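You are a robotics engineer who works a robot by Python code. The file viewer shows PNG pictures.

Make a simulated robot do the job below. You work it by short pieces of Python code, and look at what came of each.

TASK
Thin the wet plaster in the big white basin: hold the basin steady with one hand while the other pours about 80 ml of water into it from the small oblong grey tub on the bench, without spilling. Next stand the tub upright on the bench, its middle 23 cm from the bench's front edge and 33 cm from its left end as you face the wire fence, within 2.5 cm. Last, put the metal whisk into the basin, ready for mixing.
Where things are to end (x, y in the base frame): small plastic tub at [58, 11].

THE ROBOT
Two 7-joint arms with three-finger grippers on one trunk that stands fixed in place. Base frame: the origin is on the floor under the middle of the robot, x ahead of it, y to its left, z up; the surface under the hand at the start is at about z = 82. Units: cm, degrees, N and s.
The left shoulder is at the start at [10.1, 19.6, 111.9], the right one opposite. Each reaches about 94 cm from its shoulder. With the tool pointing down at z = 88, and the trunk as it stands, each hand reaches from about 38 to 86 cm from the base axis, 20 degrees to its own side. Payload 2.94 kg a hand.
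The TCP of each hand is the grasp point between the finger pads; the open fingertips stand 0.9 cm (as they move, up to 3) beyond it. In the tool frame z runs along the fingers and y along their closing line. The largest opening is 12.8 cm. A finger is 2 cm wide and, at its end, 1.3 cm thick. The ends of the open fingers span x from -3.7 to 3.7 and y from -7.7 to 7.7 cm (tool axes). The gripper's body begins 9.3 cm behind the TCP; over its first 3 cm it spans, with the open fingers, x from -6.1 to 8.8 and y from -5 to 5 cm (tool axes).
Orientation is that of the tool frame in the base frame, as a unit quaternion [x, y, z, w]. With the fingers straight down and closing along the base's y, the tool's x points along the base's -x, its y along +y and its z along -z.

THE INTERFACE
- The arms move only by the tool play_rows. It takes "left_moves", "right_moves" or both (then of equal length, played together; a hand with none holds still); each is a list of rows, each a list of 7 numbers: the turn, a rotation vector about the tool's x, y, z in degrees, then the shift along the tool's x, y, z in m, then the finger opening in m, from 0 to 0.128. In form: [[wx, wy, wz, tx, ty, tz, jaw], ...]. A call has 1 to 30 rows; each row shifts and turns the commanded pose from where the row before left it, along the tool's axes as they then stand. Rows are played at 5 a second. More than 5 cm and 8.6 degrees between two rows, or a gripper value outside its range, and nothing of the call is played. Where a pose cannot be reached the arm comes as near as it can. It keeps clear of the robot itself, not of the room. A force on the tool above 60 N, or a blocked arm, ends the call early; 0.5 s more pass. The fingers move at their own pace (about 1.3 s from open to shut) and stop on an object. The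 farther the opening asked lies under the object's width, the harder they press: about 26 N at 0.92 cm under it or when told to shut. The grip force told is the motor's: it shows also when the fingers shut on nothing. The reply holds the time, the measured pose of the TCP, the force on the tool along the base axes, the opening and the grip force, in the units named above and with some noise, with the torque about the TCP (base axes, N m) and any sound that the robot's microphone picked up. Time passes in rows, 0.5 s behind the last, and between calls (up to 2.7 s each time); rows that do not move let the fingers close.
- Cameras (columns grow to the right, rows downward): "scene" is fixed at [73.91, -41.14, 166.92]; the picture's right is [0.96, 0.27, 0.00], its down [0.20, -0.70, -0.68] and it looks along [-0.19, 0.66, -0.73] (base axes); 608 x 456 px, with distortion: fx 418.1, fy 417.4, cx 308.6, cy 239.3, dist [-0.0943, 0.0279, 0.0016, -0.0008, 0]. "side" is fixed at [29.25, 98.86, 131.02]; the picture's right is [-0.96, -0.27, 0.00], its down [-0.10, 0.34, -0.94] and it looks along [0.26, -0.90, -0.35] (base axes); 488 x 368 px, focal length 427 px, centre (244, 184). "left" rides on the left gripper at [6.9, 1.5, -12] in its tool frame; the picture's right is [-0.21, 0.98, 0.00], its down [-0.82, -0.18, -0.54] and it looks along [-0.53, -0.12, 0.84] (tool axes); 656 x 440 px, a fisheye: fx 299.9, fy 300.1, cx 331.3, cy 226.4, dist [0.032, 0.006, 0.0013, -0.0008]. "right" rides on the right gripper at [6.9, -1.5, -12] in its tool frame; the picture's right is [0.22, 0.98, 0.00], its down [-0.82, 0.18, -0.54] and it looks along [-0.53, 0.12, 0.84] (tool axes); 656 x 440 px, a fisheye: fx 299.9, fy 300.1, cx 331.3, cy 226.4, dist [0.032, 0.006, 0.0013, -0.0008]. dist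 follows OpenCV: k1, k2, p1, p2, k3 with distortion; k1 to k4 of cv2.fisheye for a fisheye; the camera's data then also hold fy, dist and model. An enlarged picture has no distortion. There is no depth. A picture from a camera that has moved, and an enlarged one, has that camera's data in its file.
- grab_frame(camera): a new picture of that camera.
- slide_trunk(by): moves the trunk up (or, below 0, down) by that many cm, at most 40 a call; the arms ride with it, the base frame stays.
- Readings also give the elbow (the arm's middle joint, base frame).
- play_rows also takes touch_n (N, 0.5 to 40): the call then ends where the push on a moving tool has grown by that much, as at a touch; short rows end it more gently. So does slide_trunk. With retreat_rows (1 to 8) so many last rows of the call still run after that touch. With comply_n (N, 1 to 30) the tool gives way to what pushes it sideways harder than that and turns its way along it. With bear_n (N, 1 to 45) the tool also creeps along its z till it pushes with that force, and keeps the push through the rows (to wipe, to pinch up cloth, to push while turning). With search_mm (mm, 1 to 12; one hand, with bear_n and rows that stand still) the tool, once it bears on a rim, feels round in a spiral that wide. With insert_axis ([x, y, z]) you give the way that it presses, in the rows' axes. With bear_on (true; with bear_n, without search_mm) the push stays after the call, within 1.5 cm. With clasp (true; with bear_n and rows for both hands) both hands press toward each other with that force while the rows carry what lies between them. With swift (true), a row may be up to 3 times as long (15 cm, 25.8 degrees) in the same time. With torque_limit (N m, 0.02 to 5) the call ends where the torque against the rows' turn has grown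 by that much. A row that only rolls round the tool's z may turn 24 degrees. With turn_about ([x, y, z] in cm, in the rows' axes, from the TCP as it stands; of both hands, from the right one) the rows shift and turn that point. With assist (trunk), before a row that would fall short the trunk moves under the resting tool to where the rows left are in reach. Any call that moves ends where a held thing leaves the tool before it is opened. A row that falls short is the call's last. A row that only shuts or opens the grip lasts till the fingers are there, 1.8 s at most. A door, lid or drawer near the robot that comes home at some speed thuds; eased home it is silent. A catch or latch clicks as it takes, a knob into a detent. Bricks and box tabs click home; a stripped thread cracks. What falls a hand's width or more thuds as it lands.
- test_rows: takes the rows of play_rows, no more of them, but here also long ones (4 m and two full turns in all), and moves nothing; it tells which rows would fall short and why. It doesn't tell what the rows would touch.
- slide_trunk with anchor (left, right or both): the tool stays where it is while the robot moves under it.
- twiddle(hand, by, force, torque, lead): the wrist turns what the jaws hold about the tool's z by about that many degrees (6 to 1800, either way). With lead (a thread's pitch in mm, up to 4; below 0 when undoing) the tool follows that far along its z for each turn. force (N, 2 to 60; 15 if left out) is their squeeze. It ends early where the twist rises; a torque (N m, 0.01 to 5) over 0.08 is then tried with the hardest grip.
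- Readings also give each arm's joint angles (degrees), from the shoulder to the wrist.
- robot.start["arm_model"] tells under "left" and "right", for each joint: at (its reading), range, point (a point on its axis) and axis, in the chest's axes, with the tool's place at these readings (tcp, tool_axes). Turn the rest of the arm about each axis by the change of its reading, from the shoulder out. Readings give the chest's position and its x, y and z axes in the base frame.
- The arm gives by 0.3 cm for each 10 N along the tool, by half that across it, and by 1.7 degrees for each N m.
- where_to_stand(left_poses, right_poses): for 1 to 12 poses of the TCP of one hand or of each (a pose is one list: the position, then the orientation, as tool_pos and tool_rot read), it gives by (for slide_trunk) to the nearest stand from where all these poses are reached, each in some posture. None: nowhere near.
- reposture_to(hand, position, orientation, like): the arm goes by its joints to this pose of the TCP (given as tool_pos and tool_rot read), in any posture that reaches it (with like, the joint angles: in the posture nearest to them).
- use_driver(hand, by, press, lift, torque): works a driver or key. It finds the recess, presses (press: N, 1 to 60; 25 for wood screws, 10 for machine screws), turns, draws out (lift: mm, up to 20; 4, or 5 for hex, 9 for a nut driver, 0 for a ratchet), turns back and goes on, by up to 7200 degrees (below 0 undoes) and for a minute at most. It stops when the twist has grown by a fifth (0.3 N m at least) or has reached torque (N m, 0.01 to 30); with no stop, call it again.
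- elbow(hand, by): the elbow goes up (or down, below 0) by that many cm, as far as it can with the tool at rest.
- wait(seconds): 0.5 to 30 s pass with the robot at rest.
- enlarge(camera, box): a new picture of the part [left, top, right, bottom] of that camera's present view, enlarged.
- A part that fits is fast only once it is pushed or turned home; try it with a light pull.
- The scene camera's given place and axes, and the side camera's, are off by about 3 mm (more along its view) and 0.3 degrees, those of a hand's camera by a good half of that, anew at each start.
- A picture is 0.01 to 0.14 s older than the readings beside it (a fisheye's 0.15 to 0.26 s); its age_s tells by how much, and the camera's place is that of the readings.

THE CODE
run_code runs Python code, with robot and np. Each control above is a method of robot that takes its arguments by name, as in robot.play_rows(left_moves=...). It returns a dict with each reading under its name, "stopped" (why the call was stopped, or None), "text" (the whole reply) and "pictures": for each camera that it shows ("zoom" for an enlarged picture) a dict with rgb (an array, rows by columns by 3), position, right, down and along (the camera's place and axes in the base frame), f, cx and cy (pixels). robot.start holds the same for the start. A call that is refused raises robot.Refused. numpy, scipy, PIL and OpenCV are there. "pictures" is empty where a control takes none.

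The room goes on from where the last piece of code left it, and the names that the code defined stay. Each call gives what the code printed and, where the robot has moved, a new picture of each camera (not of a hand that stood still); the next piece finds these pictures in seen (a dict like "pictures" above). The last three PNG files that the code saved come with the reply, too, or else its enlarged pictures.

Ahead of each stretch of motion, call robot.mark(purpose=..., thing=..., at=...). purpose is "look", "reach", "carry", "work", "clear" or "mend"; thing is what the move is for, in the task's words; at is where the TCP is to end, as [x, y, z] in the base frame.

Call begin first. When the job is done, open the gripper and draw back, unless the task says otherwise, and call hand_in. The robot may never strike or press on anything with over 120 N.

Request:
begin()

```text
The code runs in /workdir/runs/start0.
clock: 0.0
left_tool_pos: [44.13, 45.05, 125.93]
left_tool_rot: [0.0, 1.0, 0.0, 0.0]
left_contact_force: [0.5, -0.3, -0.7]
left_ft_torque: [-0.01, 0.02, -0.01]
left_finger_gap: 12.81
left_gripper_force: 0.0
left_joint angles: [48.1, 128.2, 8.5, 82.4, 124.8, -115.2, 11.7]
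left_elbow: [14.64, 48.53, 134.08]
right_tool_pos: [41.1, 4.21, 124.29]
right_tool_rot: [0.001, 1.0, 0.0, 0.0]
right_contact_force: [-0.3, 0.2, -0.2]
right_ft_torque: [0.0, -0.04, 0.0]
right_finger_gap: 12.8
right_gripper_force: 0.0
right_joint angles: [145.8, 47.0, -53.8, 99.1, -55.5, 115.2, -81.8]
right_elbow: [42.7, -25.67, 132.38]
trunk travel left (down, up): [-33.8, 20.9]
chest position: [6.73, -0.05, 113.28]
chest axes: [[0.8421, 0.0, -0.5393], [0.0, 1.0, 0.0], [0.5393, 0.0, 0.8421]]
at 0 s; pictures: scene, right, left, side
```

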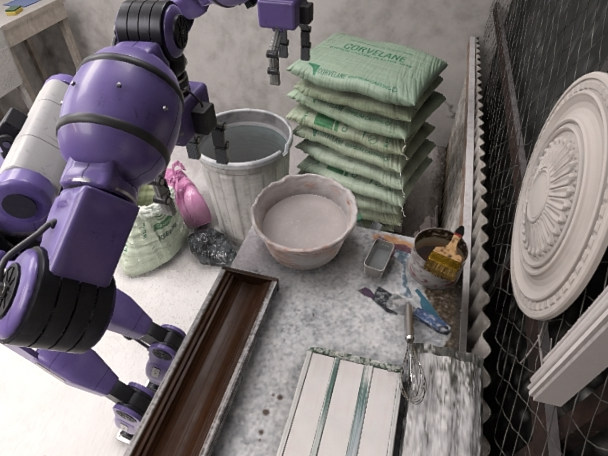

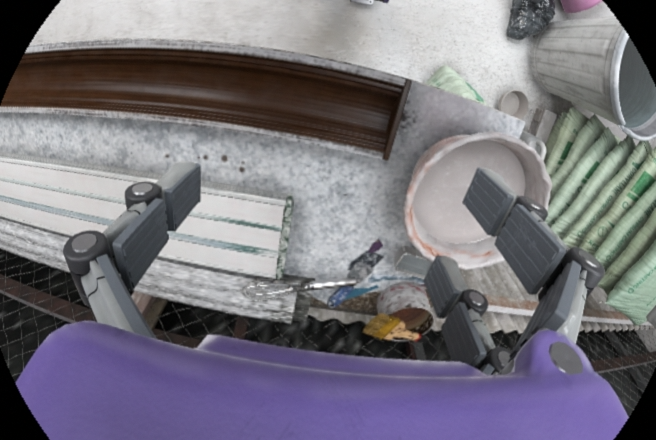

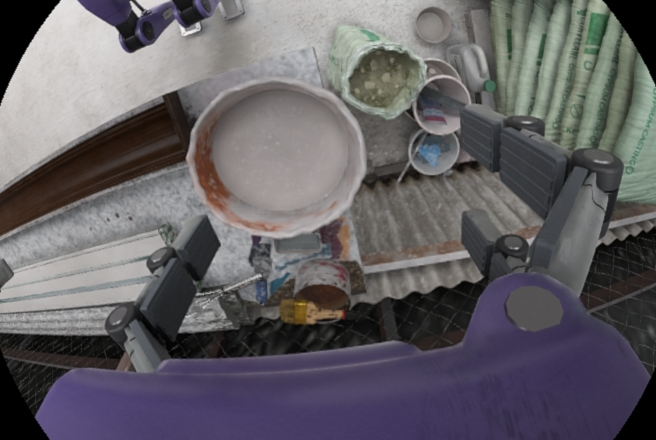

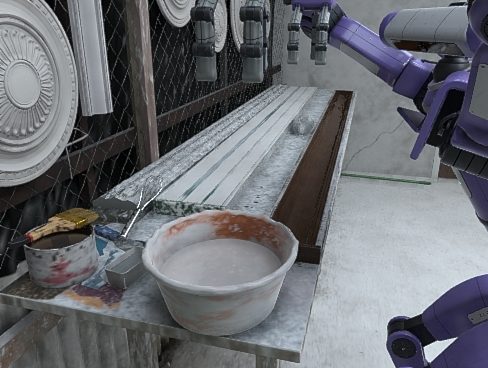

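```python
import cv2, json
from PIL import Image
print(robot.start.keys())
for k,v in robot.start['pictures'].items():
    print(k,{a:b for a,b in v.items() if a!='rgb'})
print(robot.start['arm_model'])
z1=robot.enlarge(camera='scene',box=[340,215,430,295])
z2=robot.enlarge(camera='side',box=[85,225,175,305])
z3=robot.enlarge(camera='scene',box=[360,290,470,415])
for z in (z1,z2,z3):
    v=z['pictures']['zoom']; print(v['rgb'].shape,{a:b for a,b in v.items() if a!='rgb'})
```

```text
dict_keys(['stopped', 'text', 'clock', 'left_tool_pos', 'left_tool_rot', 'left_contact_force', 'left_ft_torque', 'left_finger_gap', 'left_gripper_force', 'left_joint angles', 'left_elbow', 'right_tool_pos', 'right_tool_rot', 'right_contact_force', 'right_ft_torque', 'right_finger_gap', 'right_gripper_force', 'right_joint angles', 'right_elbow', 'trunk travel left (down, up)', 'chest position', 'chest axes', 'pictures', 'arm_model'])
scene {'position': array([ 73.91, -41.14, 166.92]), 'right': array([0.9624, 0.2716, 0.    ]), 'down': array([ 0.1982, -0.7023, -0.6838]), 'along': array([-0.1857,  0.6581, -0.7297]), 'f': 418.1, 'cx': 308.6, 'cy': 239.3, 'fy': 417.4, 'dist': array([-0.0943,  0.0279,  0.0016, -0.0008,  0.    ]), 'model': 'radial', 'age_s': 0.118}
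right {'position': array([ 34.27,   2.71, 136.56]), 'right': array([-0.2153,  0.9765,  0.0015]), 'down': array([0.8217, 0.1804, 0.5406]), 'along': array([ 0.5277,  0.1176, -0.8413]), 'f': 299.9, 'cx': 331.3, 'cy': 226.4, 'fy': 300.1, 'dist': array([ 0.032 ,  0.006 ,  0.0013, -0.0008]), 'model': 'fisheye', 'age_s': 0.212}
left {'position': array([ 37.03,  46.57, 137.83]), 'right': array([ 2.150e-01,  9.766e-01, -2.000e-04]), 'down': array([ 0.8211, -0.1807,  0.5414]), 'along': array([ 0.5287, -0.1165, -0.8407]), 'f': 299.9, 'cx': 331.3, 'cy': 226.4, 'fy': 300.1, 'dist': array([ 0.032 ,  0.006 ,  0.0013, -0.0008]), 'model': 'fisheye', 'age_s': 0.19}
side {'position': array([ 29.25,  98.86, 131.02]), 'right': array([-0.9622, -0.2724,  0.    ]), 'down': array([-0.0956,  0.3378, -0.9364]), 'along': array([ 0.2551, -0.901 , -0.351 ]), 'f': 426.6, 'cx': 244.0, 'cy': 184.0, 'age_s': 0.111}
{'left': {'at': [48.1, 128.22, 8.53, 82.35, 124.83, -115.17, 11.71], 'range': [[-66.0, 170.0], [-23.0, 147.0], [-147.0, 147.0], [2.0, 144.0], [-164.0, 164.0], [-115.0, 115.0], [-172.0, 172.0]], 'point': [[2.0, 12.56, 0.0], [3.61, 19.65, 0.68], [0.69, 28.61, 6.2], [-4.38, 48.6, 21.49], [0.12, 49.29, 31.72], [11.93, 45.09, 50.82], [14.9, 45.09, 46.19]], 'axis': [[0.0, -0.9553, -0.2955], [0.6679, -0.2199, 0.711], [0.2671, -0.8208, -0.5049], [0.7861, 0.4886, -0.3785], [-0.5169, 0.1839, -0.8361], [-0.1708, -0.9792, -0.1097], [-0.5394, -0.0003, 0.8421]], 'slides': [False, False, False, False, False, False, False], 'tcp': [24.77, 45.1, 30.78], 'tool_axes': [[-0.8421, 0.0, -0.5394], [-0.0001, 1.0, 0.0003], [0.5394, 0.0003, -0.8421]]}, 'right': {'at': [145.82, 46.99, -53.79, 99.12, -55.53, 115.16, -81.83], 'range': [[-66.0, 170.0], [-23.0, 147.0], [-147.0, 147.0], [2.0, 144.0], [-164.0, 164.0], [-115.0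, 115.0], [-172.0, 172.0]], 'point': [[2.0, -12.56, 0.0], [3.21, -18.69, 3.76], [8.54, -21.56, 12.86], [20.13, -25.55, 35.41], [17.88, -16.3, 41.31], [10.17, 4.16, 47.93], [13.14, 4.16, 43.3]], 'axis': [[0.0, -0.9553, 0.2955], [0.8273, -0.166, -0.5367], [0.4875, -0.2627, 0.8327], [-0.8324, -0.4276, 0.3525], [-0.3374, 0.8957, 0.2897], [-0.8335, -0.1411, -0.5342], [0.5395, 0.0009, -0.842]], 'slides': [False, False, False, False, False, False, False], 'tcp': [23.01, 4.18, 27.89], 'tool_axes': [[-0.842, 0.001, -0.5395], [0.0004, 1.0, 0.0013], [0.5395, 0.0009, -0.842]]}}
(454, 608, 3) {'position': array([ 73.91, -41.14, 166.92]), 'right': array([0.9624, 0.2716, 0.    ]), 'down': array([ 0.1982, -0.7023, -0.6838]), 'along': array([-0.1857,  0.6581, -0.7297]), 'f': 2348.9, 'cx': -129.0, 'cy': 138.2, 'age_s': 0.118}
(368, 488, 3) {'position': array([ 29.25,  98.86, 131.02]), 'right': array([-0.9622, -0.2724,  0.    ]), 'down': array([-0.0956,  0.3378, -0.9364]), 'along': array([ 0.2551, -0.901 , -0.351 ]), 'f': 1962.4, 'cx': 768.4, 'cy': -188.6, 'age_s': 0.111}
(454, 608, 3) {'position': array([ 73.91, -41.14, 166.92]), 'right': array([0.9624, 0.2716, 0.    ]), 'down': array([ 0.1982, -0.7023, -0.6838]), 'along': array([-0.1857,  0.6581, -0.7297]), 'f': 1461.0, 'cx': -76.6, 'cy': -177.9, 'age_s': 0.118}
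at 0 s; pictures: 002_zoom.png, 003_zoom.png, 004_zoom.png
```

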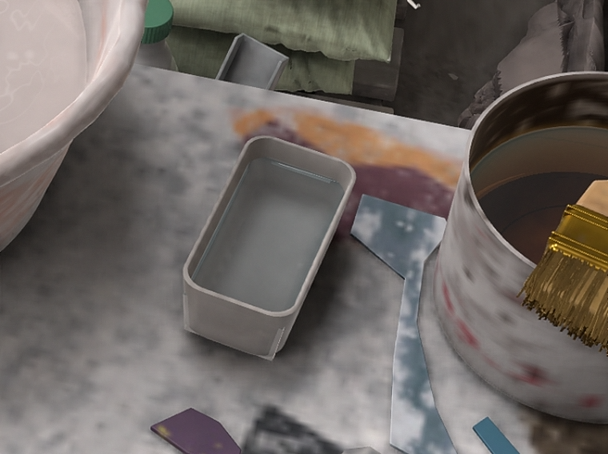

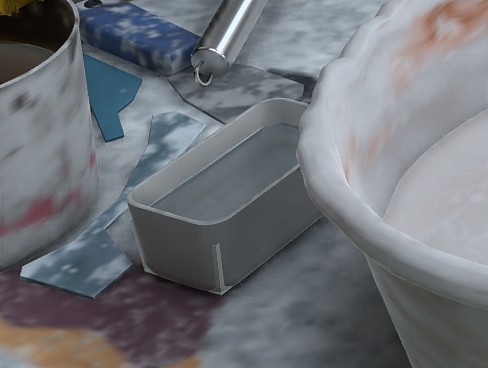

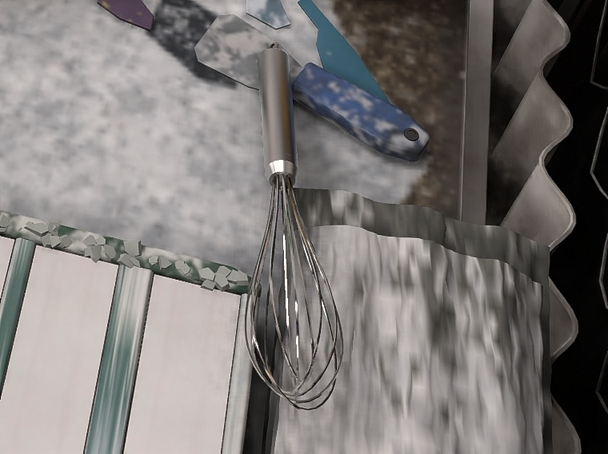

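```python
from scipy.spatial.transform import Rotation as Rot
from scipy.optimize import least_squares
np.set_printoptions(precision=2,suppress=True,linewidth=160)
def K(c): return np.array([[c['f'],0,c['cx']],[0,c.get('fy',c['f']),c['cy']],[0,0,1.]])
def Rc(c): return np.array([c['right'],c['down'],c['along']],float)
def ray(c,uv):
    p=np.array([[uv]],float)
    m=c.get('model')
    if m=='fisheye': q=cv2.fisheye.undistortPoints(p,K(c),np.array(c['dist'],float))[0,0]
    elif m=='radial': q=cv2.undistortPoints(p,K(c),np.array(c['dist'],float))[0,0]
    else: q=np.array([(uv[0]-c['cx'])/c['f'],(uv[1]-c['cy'])/c['f']])
    d=Rc(c).T@np.array([q[0],q[1],1]); return np.array(c['position'],float),d/np.linalg.norm(d)
def proj(c,P):
    P=np.atleast_2d(np.array(P,float)); Q=(P-c['position'])@Rc(c).T
    m=c.get('model')
    if m=='fisheye': return cv2.fisheye.projectPoints(Q[None],np.zeros(3),np.zeros(3),K(c),np.array(c['dist'],float))[0][0]
    if m=='radial': return cv2.projectPoints(Q,np.zeros(3),np.zeros(3),K(c),np.array(c['dist'],float))[0][:,0]
    return np.c_[Q[:,0]/Q[:,2]*c['f']+c['cx'],Q[:,1]/Q[:,2]*c['f']+c['cy']]
def onz(c,uv,z):
    o,d=ray(c,uv); return o+d*(z-o[2])/d[2]
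def tri(*obs):
    A=np.zeros((3,3));b=np.zeros(3)
    rs=[ray(c,uv) for c,uv in obs]
    for o,d in rs:
        M=np.eye(3)-np.outer(d,d);A+=M;b+=M@o
    P=np.linalg.solve(A,b)
    return P,[round(float(np.linalg.norm(np.cross(P-o,d))),2) for o,d in rs]
def zoom(cam,box): return robot.enlarge(camera=cam,box=box)['pictures']['zoom']
S0=robot.start['pictures']
Zt_sc,Zt_si,Zw_sc=[z['pictures']['zoom'] for z in (z1,z2,z3)]
Zb_sc=zoom('scene',[235,160,375,280])
Zb_si=zoom('side',[125,195,315,345])
Zw_si=zoom('side',[100,165,190,250])
```

```text
at 0 s; pictures: 005_zoom.png, 006_zoom.png, 007_zoom.png
```

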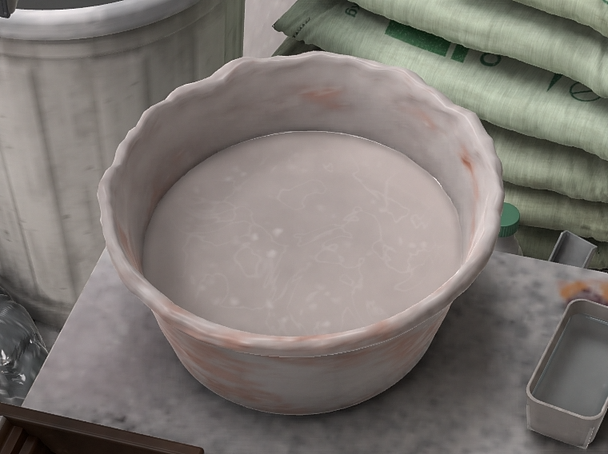

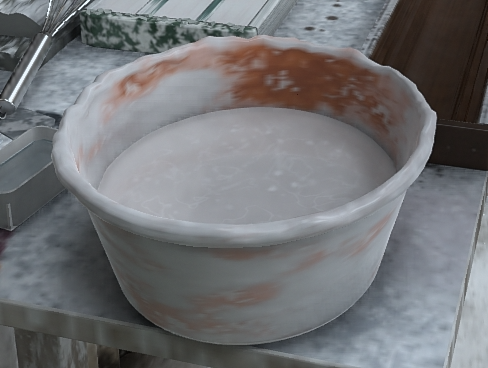

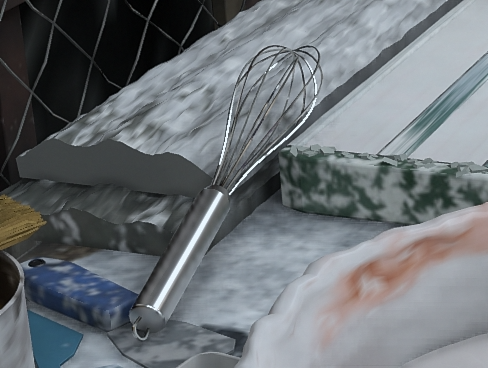

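```python
Zb_l=zoom('left',[170,60,390,260])
Zw_r=zoom('right',[230,235,440,330])
Zb_r=zoom('right',[385,115,565,290])
```

```text
at 0 s; pictures: 008_zoom.png, 009_zoom.png, 010_zoom.png
```

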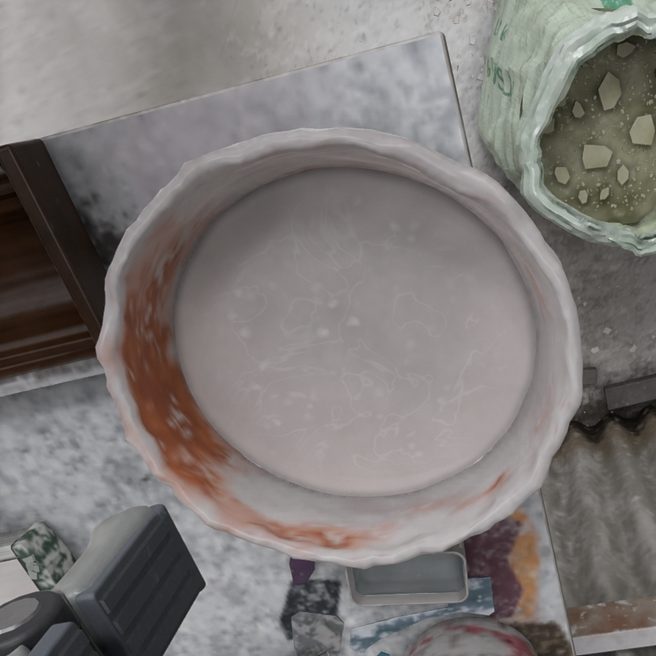

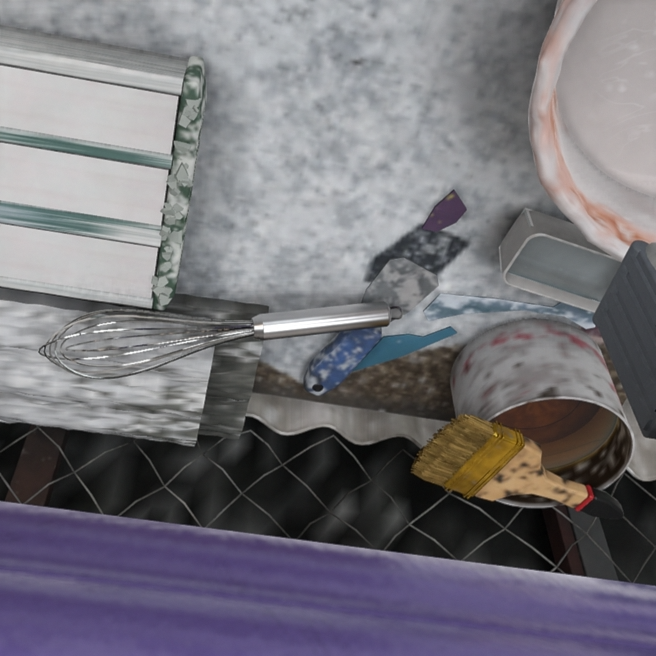

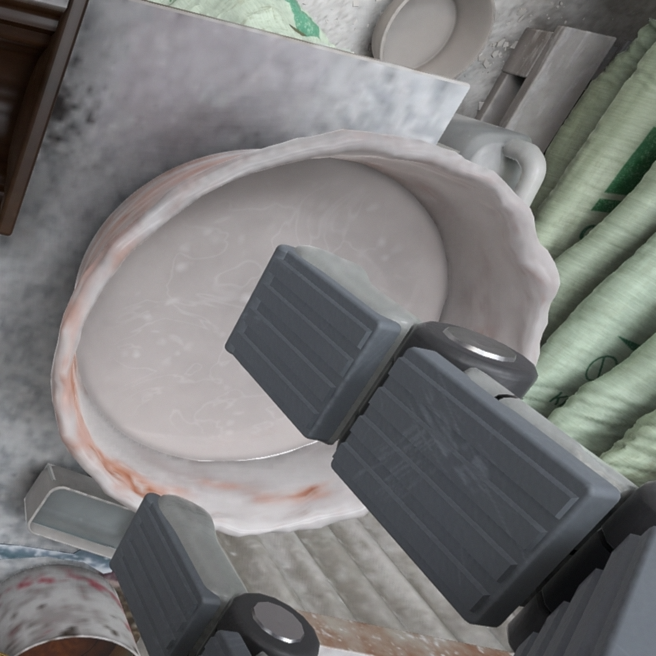

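```python
print('tub rim +x+y',tri((Zt_sc,(353,169)),(Zt_si,(128,197))))
print('tub rim -x+y',tri((Zt_sc,(253,139)),(Zt_si,(213,223))))
print('tub rim +x-y',tri((Zt_sc,(288,314)),(Zt_si,(272,99))))
print('bench corner',tri((Zb_l,(441,33)),(Zb_r,(469,85)),(S0['side'],(301,351))))
print('whisk butt',tri((Zw_sc,(273,53)),(Zw_si,(147,318)),(Zw_r,(389,314))))
print('whisk neck',tri((Zw_sc,(281,174)),(Zw_si,(217,190)),(Zw_r,(254,327))))
print('whisk tip',tri((Zw_sc,(303,408)),(Zw_si,(297,49)),(Zw_r,(41,351))))
# basin rim
rim_pts=[(Zb_l,[(330,128),(230,147),(150,200),(110,270),(98,350),(125,440),(200,518),(300,560),(370,567),(460,543),(545,480),(581,390),(570,280),(510,190),(420,145)]),
 (Zb_sc,[(98,195),(125,135),(190,85),(260,58),(320,52),(400,68),(460,105),(498,160),(503,200)]),
 (Zb_si,[(53,150),(80,95),(150,55),(230,37),(300,40),(370,60),(420,92),(437,125)])]
def res(p):
    r=[]
    for c,pts in rim_pts:
        for uv in pts:
            P=onz(c,uv,p[2]); r.append(np.hypot(P[0]-p[0],P[1]-p[1])-p[3])
    return r
s=least_squares(res,[52,32,95,15]);print('rim',s.x,np.round(s.fun,1))
rim_pts=[(Zb_l,[(340,168),(240,200),(175,310),(200,415),(280,480),(370,496),(470,460),(535,340),(500,240),(420,182)]),
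 (Zb_sc,[(143,250),(170,185),(230,146),(310,131),(400,152),(450,200)]),
 (Zb_si,[(100,182),(150,132),(250,107),(340,122),(392,160)])]
s=least_squares(res,[52,32,90,13]);print('plaster',s.x,np.round(s.fun,1))
rim_pts=[(Zb_sc,[(200,383),(240,406),(300,415),(360,404),(405,377)]),(Zb_si,[(140,313),(180,335),(240,345),(300,335),(350,307)])]
s=least_squares(res,[52,32,82,11]);print('base',s.x,np.round(s.fun,1))
```

```text
tub rim +x+y (array([75.52, 36.09, 85.99]), [0.04, 0.04])
tub rim -x+y (array([70.83, 36.86, 85.94]), [0.17, 0.17])
tub rim +x-y (array([73.93, 26.65, 85.97]), [0.02, 0.02])
bench corner (array([35.32, 43.7 , 81.88]), [0.03, 0.01, 0.03])
whisk butt (array([81.59, 19.68, 83.43]), [0.19, 0.13, 0.22])
whisk neck (array([82.87,  8.79, 86.23]), [0.22, 0.21, 0.25])
whisk tip (array([85.18, -6.83, 89.7 ]), [0.22, 0.22, 0.22])
rim [51.62 34.35 94.31 14.03] [-0.4 -0.4  0.   0.3  0.8  1.1  0.7  0.  -0.2 -0.6 -0.   0.2  0.5  0.5 -0.2 -0.1 -0.4 -0.4  0.3  0.7  0.5  0.  -0.3 -0.5  0.1 -0.6 -0.4  0.3 -0.1 -0.6 -0.6
 -0.4]
plaster [51.55 34.29 89.   11.49] [-0.3 -0.2  0.6  1.   0.4 -0.4 -0.6  0.2  0.3 -0.1 -0.3 -0.1  0.1  0.4  0.5 -0.  -0.2 -0.4 -0.1 -0.4 -0.4]
base [51.69 34.3  81.94  9.88] [ 0.3  0.2 -0.  -0.2 -0.3  0.2  0.2  0.1 -0.2 -0.4]
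at 0 s; pictures: none, as the robot has not moved
```

```python
rimB=[(Zb_l,[(330,128),(230,147),(150,200),(110,270),(98,350),(125,440),(200,518),(300,560),(370,567),(460,543),(545,480),(581,390),(570,280),(510,190),(420,145)]),
 (Zb_sc,[(98,195),(125,135),(190,85),(260,58),(320,52),(400,68),(460,105),(498,160),(503,200)]),
 (Zb_si,[(53,150),(80,95),(150,55),(230,37),(300,40),(370,60),(420,92),(437,125)])]
plB=[(Zb_l,[(340,168),(240,200),(175,310),(200,415),(280,480),(370,496),(470,460),(535,340),(500,240),(420,182)]),
 (Zb_sc,[(143,250),(170,185),(230,146),(310,131),(400,152),(450,200)]),
 (Zb_si,[(100,182),(150,132),(250,107),(340,122),(392,160)])]
def efit(D,p0):
    def res(p):
        r=[];c_,s_=np.cos(p[5]),np.sin(p[5])
        for c,pts in D:
            for uv in pts:
                P=onz(c,uv,p[2])-p[:3]; u=c_*P[0]+s_*P[1]; v=-s_*P[0]+c_*P[1]
                r.append((np.hypot(u/p[3],v/p[4])-1)*p[3])
        return r
    s=least_squares(res,p0);print(s.x,np.degrees(s.x[5]),np.round(s.fun,1));return s.x
Erim=efit(rimB,[52,34,94,13.5,14.5,0]);Epl=efit(plB,[52,34,89,11,12,0])
Zt_sc=zoom('scene',[352,232,402,282]); Zt_si=zoom('side',[98,240,152,294]); Zt_l=zoom('left',[262,222,332,262])
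for n,z in (('a',Zt_sc),('b',Zt_si),('c',Zt_l)): print(z['rgb'].shape,z['f'],z['cx'],z['cy'])
```

```text
[51.7  34.19 93.9  13.71 15.03  0.13] 7.178795709862009 [-0.1  0.   0.2  0.1  0.2  0.2  0.1 -0.   0.1 -0.1 -0.  -0.4 -0.3 -0.1 -0.3  0.2  0.2 -0.1  0.2  0.3  0.3  0.1 -0.  -0.2  0.2  0.  -0.1  0.1 -0.3 -0.6 -0.2
  0.1]
[51.59 34.2  88.71 11.18 12.2   0.12] 6.985759952490509 [-0.1  0.1  0.2  0.4  0.2 -0.1 -0.3 -0.3 -0.3 -0.2  0.   0.3  0.2  0.2  0.3  0.2  0.2 -0.  -0.3 -0.4 -0.1]
(454, 608, 3) 3774.3 -316.3 66.5
(368, 488, 3) 2907.3 1055.0 -381.6
(656, 656, 3) 2447.2 613.7 197.7
at 0 s; pictures: 011_zoom.png, 012_zoom.png, 013_zoom.png
```

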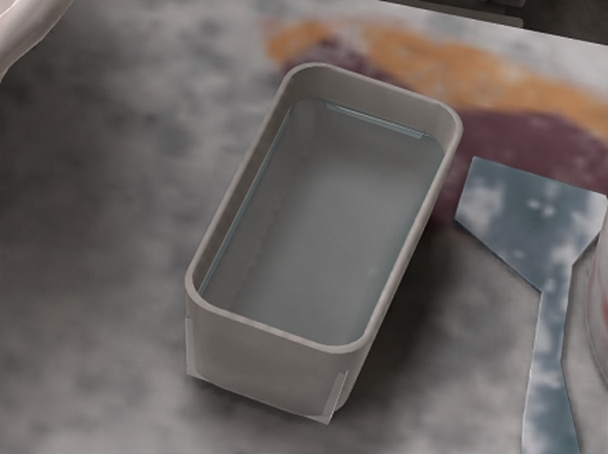

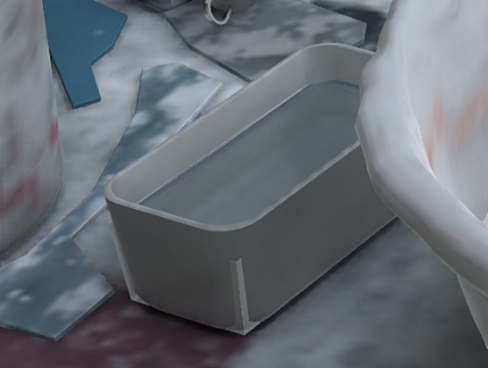

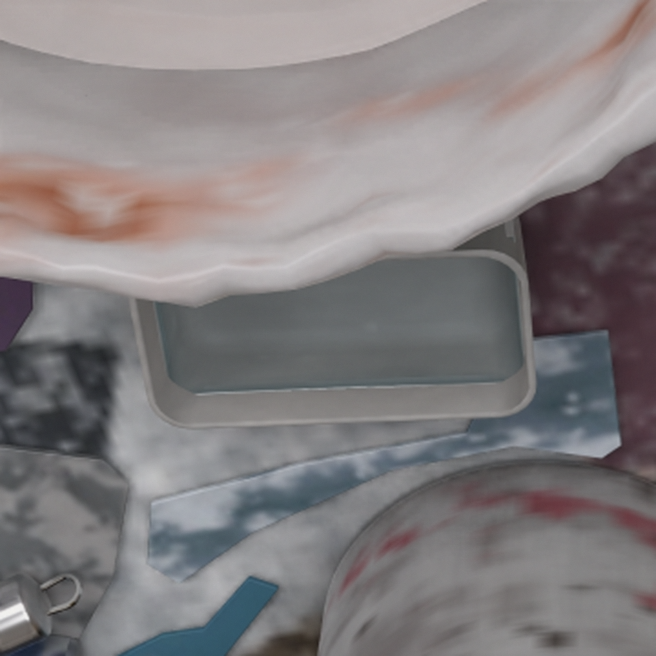

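```python
def sdf(u,v,a,b,r):
    qx,qy=abs(u)-a+r,abs(v)-b+r
    return np.hypot(max(qx,0),max(qy,0))+min(max(qx,qy),0)-r
rimT=[(Zt_sc,[(185,282),(235,178),(284,79),(310,63),(380,81),(445,103),(462,127),(420,230),(368,340),(340,353),(270,333),(200,306)]),
 (Zt_si,[(105,192),(200,117),(295,52),(330,42),(370,50),(300,189),(250,224),(220,231),(160,216),(115,203)]),
 (Zt_l,[(132,310),(149,395),(190,428),(350,422),(500,415),(536,385),(529,290),(490,250),(400,254)])]
def res(p):
    r=[];c_,s_=np.cos(p[5]),np.sin(p[5])
    for c,pts in rimT:
        for uv in pts:
            P=onz(c,uv,p[2])-p[:3]; r.append(sdf(c_*P[0]+s_*P[1],-s_*P[0]+c_*P[1],p[3],p[4],p[6]))
    return r
s=least_squares(res,[72.4,31.7,86,2.7,5.1,-.15,1]);T0=s.x;print(s.x,np.degrees(s.x[5]),np.round(s.fun,2))
def tubloc(P):
    c_,s_=np.cos(T0[5]),np.sin(T0[5]);P=P-T0[:3];return np.array([c_*P[0]+s_*P[1],-s_*P[0]+c_*P[1],P[2]])
for z in (84.4,84.6,84.8,85):
    print(z,[tubloc(onz(c,uv,z)) for c,uv in [(Zt_sc,(375,118)),(Zt_si,(220,145)),(Zt_l,(350,388)),(Zt_sc,(245,197))]])
print('base',[tubloc(onz(c,uv,81.9)) for c,uv in [(Zt_sc,(188,374)),(Zt_sc,(329,424)),(Zt_si,(132,299)),(Zt_si,(245,335))]])
print('inner rim',[tubloc(onz(c,uv,T0[2])) for c,uv in [(Zt_sc,(270,326)),(Zt_sc,(380,86)),(Zt_sc,(241,180)),(Zt_sc,(413,228))]])
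Zc_sc=zoom('scene',[400,215,480,300]); Zc_si=zoom('side',[10,195,115,300])
```

```text
[72.4  31.62 85.98  2.69  5.22 -0.17  1.16] -9.518967106722846 [ 0.06  0.05  0.06  0.1   0.04  0.05 -0.05 -0.05 -0.12 -0.12 -0.09 -0.06  0.11  0.03  0.04 -0.12 -0.19 -0.04  0.01  0.13  0.14  0.16  0.25  0.24  0.15  0.08
  0.04 -0.33 -0.34 -0.11 -0.12]
84.4 [array([-0.12,  5.26, -1.58]), array([ 3.01, -0.47, -1.58]), array([ 2.82, -0.36, -1.58]), array([-2.55,  0.68, -1.58])]
84.6 [array([-0.08,  5.08, -1.38]), array([ 2.76, -0.21, -1.38]), array([ 2.67, -0.33, -1.38]), array([-2.51,  0.51, -1.38])]
84.8 [array([-0.05,  4.89, -1.18]), array([ 2.52,  0.05, -1.18]), array([ 2.52, -0.29, -1.18]), array([-2.48,  0.33, -1.18])]
85 [array([-0.02,  4.71, -0.98]), array([ 2.28,  0.3 , -0.98]), array([ 2.37, -0.26, -0.98]), array([-2.44,  0.16, -0.98])]
base [array([-2.26, -4.22, -4.08]), array([ 1.98, -4.21, -4.08]), array([ 2.52,  4.37, -4.08]), array([-1.72,  4.39, -4.08])]
inner rim [array([-0.04, -4.89,  0.  ]), array([-0.12,  5.07,  0.  ]), array([-2.57, -0.14,  0.  ]), array([2.44, 0.22, 0.  ])]
at 0 s; pictures: 014_zoom.png, 015_zoom.png
```

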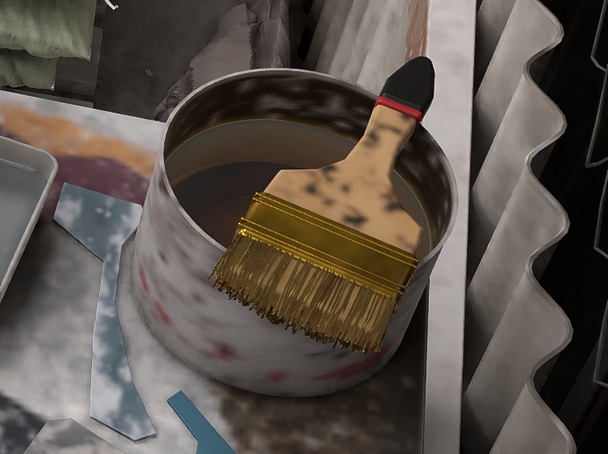

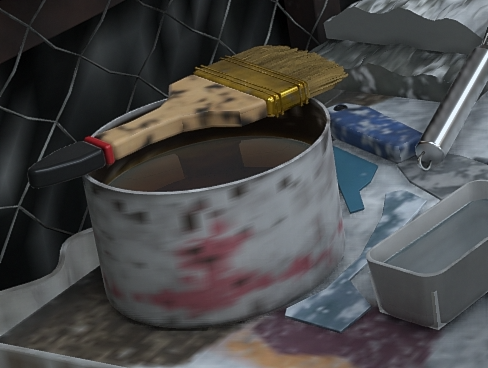

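```python
canR=[(Zc_sc,[(158,155),(190,95),(280,68),(360,85),(440,145),(458,200),(440,250),(200,235)]),(Zc_si,[(84,182),(130,195),(220,188),(300,158),(330,120),(130,112)])]
def res(p):
    return [np.hypot(*(onz(c,uv,p[2])-p[:3])[:2])-p[3] for c,pts in canR for uv in pts]
s=least_squares(res,[86,35,90,6]);CAN=s.x;print('can',s.x,np.round(s.fun,1))
print('brush tip',tri((Zc_sc,(424,58)),(Zc_si,(29,172))),'bristle corner',tri((Zc_sc,(213,278)),(Zc_si,(347,72))))
def frame(z,y):
    z=np.array(z,float);z/=np.linalg.norm(z);y=np.array(y,float);y-=z*(y@z);y/=np.linalg.norm(y)
    return Rot.from_matrix(np.c_[np.cross(y,z),y,z])
U=np.array([np.cos(T0[5]),np.sin(T0[5]),0]);V=np.array([-np.sin(T0[5]),np.cos(T0[5]),0]);Z=np.array([0,0,1.])
for hand in ('right','left'):
  for th in (0,10,20,30):
    for sg in (1,-1):
        R=frame(-Z*np.cos(np.radians(th))+V*np.sin(np.radians(th)),sg*U)
        p=np.array([T0[0],T0[1],85.5])-V*0.8
        r=robot.where_to_stand(**{hand+'_poses':[list(p)+list(R.as_quat())]})
        print(hand,th,sg,r['text'])
g1=zoom('scene',[170,80,260,180]); g2=zoom('scene',[240,0,330,95]); g3=zoom('side',[170,0,350,100])
```

```text
can [86.93 33.95 90.74  6.86] [ 0.1 -0.  -0.  -0.1 -0.1 -0.1 -0.   0.1  0.2  0.1 -0.1 -0.1 -0.1  0.1]
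brush tip (array([91.71, 41.99, 91.92]), [0.1, 0.1]) bristle corner (array([83.09, 25.47, 91.64]), [0.03, 0.03])
right 0 1 by: None
right 0 -1 by: None
right 10 1 by: None
right 10 -1 by: None
right 20 1 by: None
right 20 -1 by: None
right 30 1 by: None
right 30 -1 by: None
left 0 1 by: 0.0
left 0 -1 by: 0.0
left 10 1 by: 0.0
left 10 -1 by: 0.0
left 20 1 by: -20.0
left 20 -1 by: 0.0
left 30 1 by: 0.0
left 30 -1 by: 0.0
at 0 s; pictures: scene, side, 032_zoom.png, 033_zoom.png, 034_zoom.png
```

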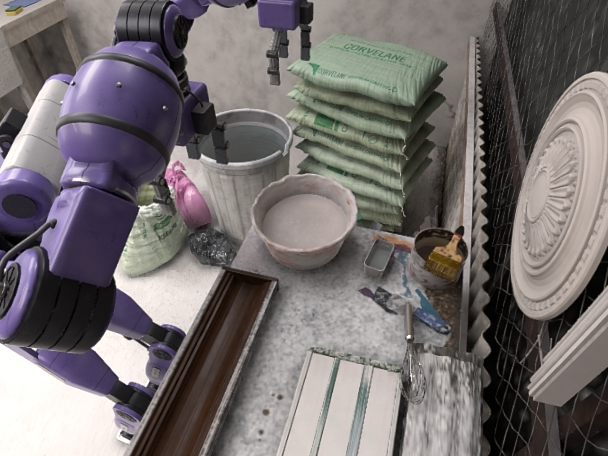

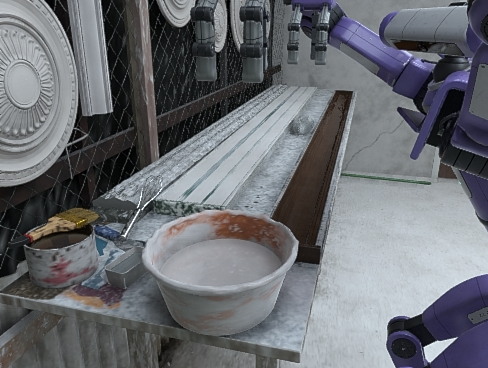

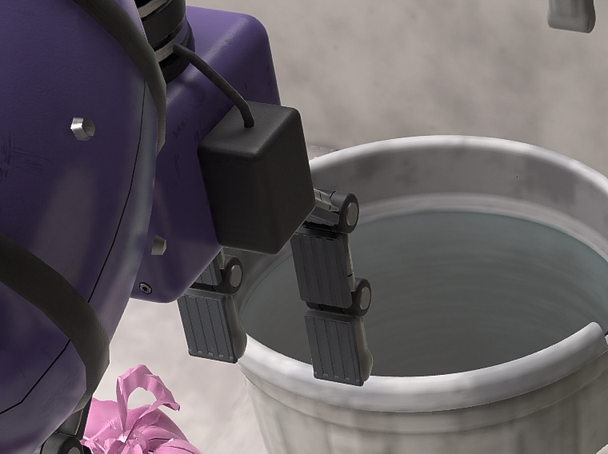

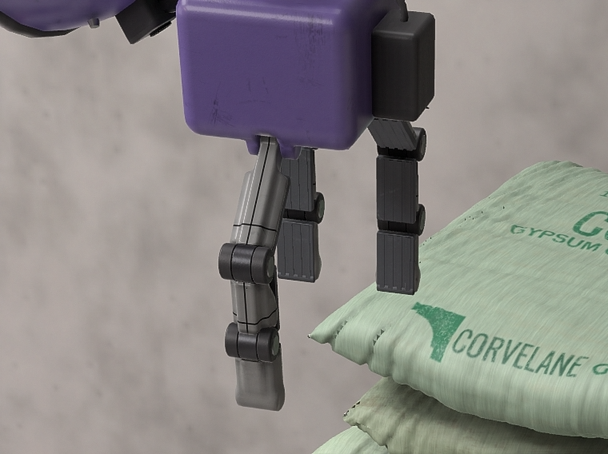

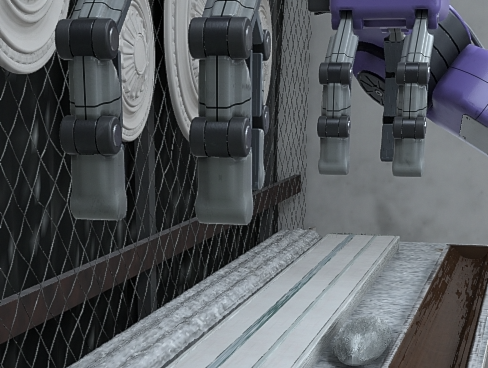

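```python
from scipy.spatial.transform import Slerp
from scipy.interpolate import CubicSpline
CMD={h:[np.array(robot.start[h+'_tool_pos'],float),Rot.from_quat(robot.start[h+'_tool_rot']),12.8] for h in ('left','right')}
def to_rows(start,poses):
    p,R,_=start;rows=[]
    for q,S,j in poses:
        rows.append([float(x) for x in list((R.inv()*S).as_rotvec(degrees=True))+list(R.inv().apply(q-p)/100)+[min(.128,max(0,j/100))]]);p,R=q,S
    return rows
def ease(t): t=np.clip(t,0,1); return t*t*(3-2*t)
def mj(t): t=np.clip(t,0,1); return t**3*(10-15*t+6*t*t)
def bez(P,t):
    P=[np.array(x,float) for x in P]
    while len(P)>1: P=[a*(1-t)+b*t for a,b in zip(P[:-1],P[1:])]
    return P[0]
def path(start,end,n,via=(),rw=(0,1),jw=(0,1),f=ease):
    out=[];d=(end[1]*start[1].inv()).as_rotvec()
    for i in range(1,n+1):
        t=i/n
        out.append([bez([start[0],*via,end[0]],f(t)),Rot.from_rotvec(d*f((t-rw[0])/(rw[1]-rw[0])))*start[1],start[2]+(end[2]-start[2])*np.clip((t-jw[0])/(jw[1]-jw[0]),0,1)])
    return out
def lim(rows):
    a=np.array(rows);return round(np.linalg.norm(a[:,:3],axis=1).max(),1),round(np.linalg.norm(a[:,3:6],axis=1).max()*100,1)
LAST=None
def play(left=None,right=None,show=True,**kw):
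    global LAST
    a={}
    if left: a['left_moves']=to_rows(CMD['left'],left)
    if right: a['right_moves']=to_rows(CMD['right'],right)
    r=robot.play_rows(**a,**kw);LAST=r
    for h,ps in (('left',left),('right',right)):
        if ps:
            CMD[h]=list(ps[-1])
            m=np.array(r[h+'_tool_pos']);M=Rot.from_quat(r[h+'_tool_rot'])
            if show: print(h,'err',m-CMD[h][0],(M*CMD[h][1].inv()).as_rotvec(degrees=True))
            if r['stopped']: CMD[h]=[m,M,CMD[h][2]]
    if show: print(r['text'])
    return r
def test(left=None,right=None):
    a={}
    if left: a['left_moves']=to_rows(CMD['left'],left)
    if right: a['right_moves']=to_rows(CMD['right'],right)
    print({k:lim(v) for k,v in a.items()},robot.test_rows(**a)['text'])
def rim_at(t,E=Erim):
    c_,s_=np.cos(E[5]),np.sin(E[5]);M=np.array([[c_,-s_,0],[s_,c_,0],[0,0,1]]);t=np.radians(t)
    P=E[:3]+M@np.array([E[3]*np.cos(t),E[4]*np.sin(t),0]);n=M@np.array([np.cos(t)/E[3],np.sin(t)/E[4],0])
    return P,n/np.linalg.norm(n)
Ph,nh=rim_at(-122);print(Ph,nh)
a=np.radians(16);zR=-Z*np.cos(a)-nh*np.sin(a);RH=frame(zR,-nh)
pH=Ph-nh*0.95-zR*0.3
RT=frame(-Z,-U);pT=np.array([T0[0],T0[1],86.5])
def pour_pose(lip,th,R0=RT):
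    Q=Rot.from_rotvec(-U*np.radians(th))
    return [np.array(lip)+Q.apply(-V*5.2+Z*0.5),Q*R0,5.0]
Lseq=[[pT+Z*13,RT,8.4],[pT,RT,8.4],[pT+Z*15,RT,5],[np.array([53,33,101.5]),RT,5],pour_pose([54,38,96],12),pour_pose([54,38,95],35),pour_pose([54,38,95],60),[np.array([53,33,102]),RT,5],[np.array([58,11,101]),RT,5],[np.array([58,11,86.5]),RT,5]]
Rseq=[[pH-zR*9,RH,6]]+[[pH,RH,6]]*6+[[pH-zR*10,RH,6]]+[[np.array([50,-15,110]),RH,6]]*2
test(Lseq,Rseq)
print(pour_pose([54,38,95],45)[1].as_matrix())
```

```text
[46.08 20.63 93.9 ] [-0.46 -0.89  0.  ]
{'left_moves': (np.float64(80.5), np.float64(41.0)), 'right_moves': (np.float64(31.4), np.float64(34.8))} left hand would fall short: row 1, 2, 3, 4, 7, 8, 9, 10 (row 1: the arm would meet the robot's body; short by 12.0 cm and 24.0 degrees; another posture of the arm reaches the last pose; with assist the robot looks for a place from which the rows are in reach)
[[-0.12 -0.99 -0.12]
 [-0.7   0.17 -0.7 ]
 [ 0.71  0.   -0.71]]
at 0 s; pictures: scene, side
```

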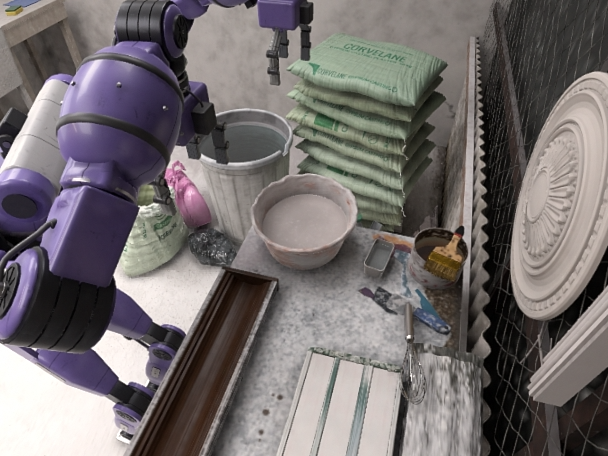

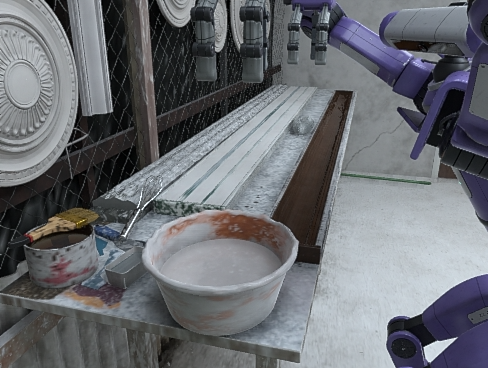

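```python
AM=robot.start['arm_model'];CH=np.array(robot.start['chest position']);CA=np.array(robot.start['chest axes']).T
def fk(h,q,ch=None,ca=None):
    ch=CH if ch is None else ch;ca=CA if ca is None else ca
    m=AM[h];R=np.eye(3);t=np.zeros(3);pts=[]
    for i in range(7):
        p=np.array(m['point'][i]);pts.append(R@p+t)
        Q=Rot.from_rotvec(np.array(m['axis'][i])*np.radians(q[i]-m['at'][i])).as_matrix()
        t=t+R@(p-Q@p);R=R@Q
    return ch+ca@(R@np.array(m['tcp'])+t),Rot.from_matrix(ca@R@np.array(m['tool_axes']).T),np.array([ch+ca@p for p in pts])
def ik(h,pose,q0,w=0.01):
    lo,hi=np.array(AM[h]['range']).T
    def res(q):
        p,R,_=fk(h,q);return np.r_[p-pose[0],(R*pose[1].inv()).as_rotvec(degrees=True)*.5,w*(q-q0)]
    s=least_squares(res,np.clip(q0,lo+.01,hi-.01),bounds=(lo,hi));return s.x,np.linalg.norm(s.fun[:6])
for h,seq in (('left',Lseq),('right',Rseq[:2])):
    q=np.array(AM[h]['at']);print(fk(h,q)[0],fk(h,q)[1].as_quat());prev=CMD[h]
    for ps in seq:
        for x in path(prev,ps,5): q,e=ik(h,x,q)
        prev=ps;pts=fk(h,q)[2];print(h,ps[0],'q',np.round(q),round(e,2),'elbow',pts[3],'wrist',pts[5])
test(Lseq[:2])
RT2=frame(-Z,U)
test([[pT+Z*13,RT2,8.4],[pT,RT2,8.4]])
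test([[pT+Z*13,CMD['left'][1],8.4],[pT,CMD['left'][1],8.4]])
away=[np.array([45,-20,110.]),CMD['right'][1],8]
test([CMD['left']]+Lseq,[away]*11)
```

```text
[ 44.19  45.05 125.84] [0. 1. 0. 0.]
left [72.4  31.62 99.5 ] q [-52. 147.  89.  58. 105. -88.  98.] 2.17 elbow [ 36.78  39.74 121.84] wrist [ 69.66  32.25 123.2 ]
left [72.4  31.62 86.5 ] q [-65. 147.  90.  63. 102. -75. 101.] 2.88 elbow [ 36.76  41.04 116.85] wrist [ 68.83  32.57 110.66]
left [ 72.4   31.62 101.5 ] q [-51. 147.  90.  57. 105. -90.  98.] 2.26 elbow [ 36.71  39.59 122.46] wrist [ 69.54  32.26 125.13]
left [ 53.   33.  101.5] q [-49. 121.  91. 102. 106. -91. 117.] 0.0 elbow [ 24.17  50.46 123.78] wrist [ 53.   33.  125.3]
left [53.18 33.09 97.57] q [-55. 119.  89.  98. 115. -82. 108.] 0.0 elbow [ 23.07  51.32 122.8 ] wrist [ 54.    37.97 120.85]
left [53.34 34.08 98.39] q [-62. 117.  88.  85. 140. -82.  88.] 0.0 elbow [ 22.38  51.87 121.94] wrist [ 55.6   47.55 117.89]
left [53.64 35.86 99.75] q [-66. 121.  82.  69. 164. -92.  71.] 1.55 elbow [ 24.44  51.15 120.54] wrist [ 57.07  55.39 113.06]
left [ 53  33 102] q [-45. 121.  87. 102. 107. -91. 117.] 0.0 elbow [ 24.1   50.35 124.19] wrist [ 53.    33.01 125.8 ]
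left [ 58  11 101] q [-44. 147.  90.  97. 108. -86. 138.] 1.34 elbow [ 36.17  38.97 125.18] wrist [ 56.93  12.37 124.8 ]
left [58.  11.  86.5] q [-61. 147.  90. 102.  95. -73. 140.] 2.74 elbow [ 36.9   40.56 118.61] wrist [ 55.97  13.86 110.76]
[ 41.15   4.13 124.36] [0. 1. 0. 0.]
right [ 45.35  19.2  102.84] q [131.  35. -68. 109. -87.  84. -49.] 0.0 elbow [ 47.41 -19.73 121.51] wrist [ 42.34  13.36 125.72]
right [46.48 21.4  94.19] q [125.  31. -75. 106. -96.  78. -49.] 0.0 elbow [ 48.07 -17.86 116.62] wrist [ 43.48  15.57 117.07]
{'left_moves': (np.float64(80.5), np.float64(41.0))} left hand would fall short: row 1, 2 (row 1: the arm would meet the robot's body; short by 12.0 cm and 24.0 degrees; another posture of the arm reaches the last pose; with assist the robot looks for a place from which the rows are in reach)
{'left_moves': (np.float64(99.5), np.float64(41.0))} left hand would fall short: row 1, 2 (row 1: the arm would meet the robot's body; short by 12.3 cm and 30.0 degrees; another posture of the arm reaches the last pose; with assist the robot looks for a place from which the rows are in reach)
{'left_moves': (np.float64(0.0), np.float64(41.0))} left hand would fall short: row 1, 2 (row 1: the arm would meet the robot's body; short by 12.3 cm and 0.0 degrees; another posture of the arm reaches the last pose; with assist the robot looks for a place from which the rows are in reach)
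{'left_moves': (np.float64(80.5), np.float64(41.0)), 'right_moves': (np.float64(0.0), np.float64(28.4))} left hand would fall short: row 2, 3, 4, 5, 8, 9, 10, 11 (row 2: the arm would meet the robot's body; short by 12.0 cm and 24.0 degrees; another posture of the arm reaches the last pose; with assist the robot looks for a place from which the rows are in reach)
at 0 s; pictures: scene, side
```

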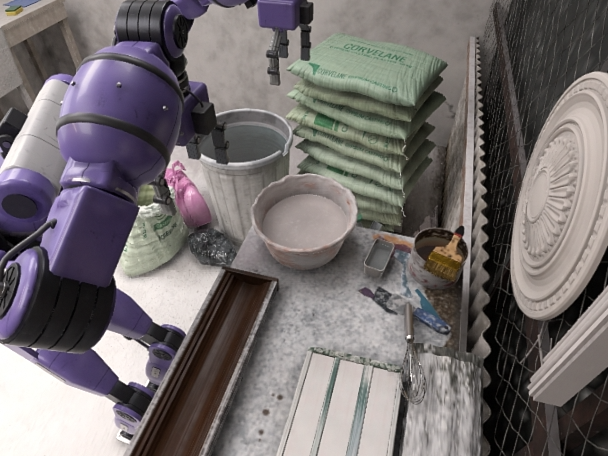

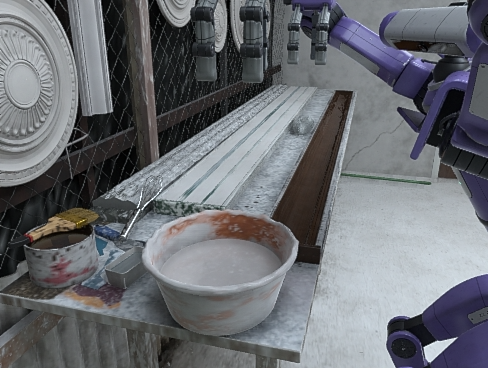

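```python
pre=[pT+Z*17,RT,12.8]
for seed in ([128,33,-75,50,85,-90,98],[115,25,-50,50,60,-90,98],[100,15,-25,50,30,-90,98]):
    q1,e=ik('left',pre,np.array(seed,float));print('goal',np.round(q1),e,fk('left',q1)[2][3])
    q0=np.array(AM['left']['at'])
    for t in np.linspace(0,1,9):
        p,R,pts=fk('left',q0+(q1-q0)*t);print('  ',p,R.as_matrix()[:,2],'elb',pts[3],'wr',pts[5])
q,e=ik('left',pre,np.array([128,33,-75,50,85,-90,98.]));prev=pre
for ps in Lseq:
    for x in path(prev,ps,5): q,e=ik('left',x,q)
    prev=ps;pts=fk('left',q)[2];print(ps[0],'q',np.round(q),round(e,2),'elbow',pts[3],'wrist',pts[5])
for z in (60,80,100): print(z,onz(S0['scene'],(288,68),z),onz(S0['scene'],(417,108),z))
```

```text
goal [ 122.   69.  -72.   61.   95. -101.  101.] 0.014462534064950862 [ 40.5   40.24 120.6 ]
   [ 44.19  45.05 125.84] [ 0.  0. -1.] elb [ 14.63  48.55 133.74] wr [ 44.18  45.04 149.64]
   [ 45.8   49.12 121.84] [ 0.03 -0.1  -0.99] elb [ 15.22  51.2  129.58] wr [ 44.97  51.57 145.49]
   [ 48.39  51.23 117.04] [ 0.05 -0.19 -0.98] elb [ 17.13  52.85 125.5 ] wr [ 47.27  55.71 140.38]
   [ 51.9   51.27 112.14] [ 0.04 -0.25 -0.97] elb [ 20.19  53.38 121.92] wr [ 50.99  57.19 135.18]
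   [ 56.03  49.37 107.81] [ 0.01 -0.28 -0.96] elb [ 24.13  52.78 119.21] wr [ 55.7   55.99 130.66]
   [ 60.44  45.92 104.52] [-0.02 -0.27 -0.96] elb [ 28.55  51.05 117.64] wr [ 60.82  52.34 127.43]
   [ 64.76  41.44 102.59] [-0.04 -0.22 -0.97] elb [ 33.04  48.29 117.35] wr [ 65.67  46.67 125.79]
   [ 68.79  36.51 102.21] [-0.04 -0.13 -0.99] elb [ 37.15  44.62 118.37] wr [ 69.68  39.56 125.8 ]
   [ 72.42  31.62 103.5 ] [-0.  0. -1.] elb [ 40.5   40.24 120.6 ] wr [ 72.42  31.62 127.3 ]
goal [ 108.   62.  -40.   60.   74. -114.  100.] 0.016043484391769967 [ 42.17  38.97 114.29]
   [ 44.19  45.05 125.84] [ 0.  0. -1.] elb [ 14.63  48.55 133.74] wr [ 44.18  45.04 149.64]
   [ 45.78  49.33 122.4 ] [ 0.04 -0.07 -1.  ] elb [ 15.57  51.3  129.29] wr [ 44.82  51.04 146.12]
   [ 48.24  51.89 118.11] [ 0.06 -0.13 -0.99] elb [ 17.69  52.97 124.86] wr [ 46.88  55.04 141.66]
   [ 51.57  52.53 113.56] [ 0.05 -0.18 -0.98] elb [ 20.85  53.49 120.78] wr [ 50.28  56.75 136.95]
   [ 55.6   51.25 109.35] [ 0.04 -0.2  -0.98] elb [ 24.82  52.8  117.39] wr [ 54.74  56.03 132.65]
   [ 60.03  48.2  105.96] [ 0.01 -0.2  -0.98] elb [ 29.3   50.91 114.94] wr [ 59.77  52.91 129.29]
   [ 64.52  43.67 103.73] [-0.01 -0.16 -0.99] elb [ 33.93  47.89 113.58] wr [ 64.8   47.57 127.21]
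   [ 68.74  38.02 102.89] [-0.02 -0.1  -1.  ] elb [ 38.34  43.86 113.38] wr [ 69.2   40.33 126.57]
   [ 72.42  31.62 103.5 ] [-0.  0. -1.] elb [ 42.17  38.97 114.29] wr [ 72.42  31.62 127.3 ]
goal [ 107.   61.  -38.   60.   73. -115.   99.] 0.028486223070240284 [ 42.28  38.81 113.93]
   [ 44.19  45.05 125.84] [ 0.  0. -1.] elb [ 14.63  48.55 133.74] wr [ 44.18  45.04 149.64]
   [ 45.78  49.35 122.42] [ 0.04 -0.07 -1.  ] elb [ 15.59  51.31 129.27] wr [ 44.81  51.01 146.14]
   [ 48.24  51.94 118.15] [ 0.06 -0.13 -0.99] elb [ 17.73  52.99 124.79] wr [ 46.86  55.01 141.71]
   [ 51.57  52.61 113.62] [ 0.06 -0.17 -0.98] elb [ 20.9   53.49 120.68] wr [ 50.25  56.73 137.02]
   [ 55.6   51.35 109.41] [ 0.04 -0.2  -0.98] elb [ 24.89  52.79 117.25] wr [ 54.69  56.03 132.73]
   [ 60.03  48.31 106.  ] [ 0.01 -0.19 -0.98] elb [ 29.38  50.88 114.74] wr [ 59.72  52.93 129.35]
   [ 64.53  43.78 103.77] [-0.01 -0.16 -0.99] elb [ 34.02  47.83 113.33] wr [ 64.76  47.6  127.25]
   [ 68.75  38.09 102.9 ] [-0.02 -0.1  -1.  ] elb [ 38.44  43.75 113.07] wr [ 69.17  40.36 126.59]
   [ 72.43  31.62 103.49] [ 0. -0. -1.] elb [ 42.28  38.81 113.93] wr [ 72.42  31.62 127.29]
[72.4  31.62 99.5 ] q [118.  69. -73.  64.  95. -97. 102.] 0.0 elbow [ 40.28  40.98 118.93] wrist [ 72.4   31.62 123.3 ]
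[72.4  31.62 86.5 ] q [107.  68. -75.  66.  93. -84. 103.] 0.0 elbow [ 40.32  41.57 113.48] wrist [ 72.4   31.62 110.3 ]
[ 72.4   31.62 101.5 ] q [120.  69. -72.  62.  95. -99. 102.] 0.0 elbow [ 40.37  40.65 119.76] wrist [ 72.4   31.62 125.3 ]
[ 53.   33.  101.5] q [115.  99. -70. 110. 105. -94. 120.] 0.0 elbow [ 25.11  51.74 122.29] wrist [ 53.   33.  125.3]
[53.18 33.09 97.57] q [109. 102. -72. 106. 114. -83. 110.] 0.0 elbow [ 23.55  52.5  121.65] wrist [ 54.    37.97 120.85]
[53.34 34.08 98.39] q [103. 104. -75.  93. 138. -82.  90.] 0.0 elbow [ 22.46  52.98 121.15] wrist [ 55.6   47.55 117.89]
[53.64 35.86 99.75] q [ 95. 100. -77.  77. 163. -92.  73.] 0.0 elbow [ 24.26  52.81 118.86] wrist [ 57.05  56.19 111.65]
[ 53  33 102] q [114.  99. -68. 110. 106. -95. 120.] 0.0 elbow [ 25.16  51.73 122.26] wrist [ 53.    33.01 125.8 ]
[ 58  11 101] q [122.  68. -71. 104. 102. -96. 145.] 0.0 elbow [ 40.84  39.76 120.65] wrist [ 58.    11.01 124.8 ]
[58.  11.  86.5] q [110.  65. -77. 106.  90. -83. 146.] 0.0 elbow [ 41.4   40.11 114.24] wrist [ 58.   11.  110.3]
60 [ -2.33 184.73  60.  ] [ 74.91 158.72  60.  ]
80 [ 11.93 142.48  80.  ] [ 74.72 121.34  80.  ]
100 [ 26.19 100.23 100.  ] [ 74.53  83.95 100.  ]
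at 0 s; pictures: none, as the robot has not moved
```

```python
pre=[pT+Z*15.5,RT,12.8]
robot.mark(purpose='reach',thing='small oblong grey tub',at=[float(x) for x in pT])
r=robot.reposture_to(hand='left',position=[float(x) for x in pre[0]],orientation=[float(x) for x in RT.as_quat()],like=[120,69,-72,62,95,-99,102])
print(r['text'])
```

```text
Traceback (most recent call last):
  File "code11", line 4, in <module>
    r=robot.reposture_to(hand='left',position=[float(x) for x in pre[0]],orientation=[float(x) for x in RT.as_quat()],like=[120,69,-72,62,95,-99,102])
Refused: it found no way there; nothing moved
at 0 s; pictures: scene, side
```

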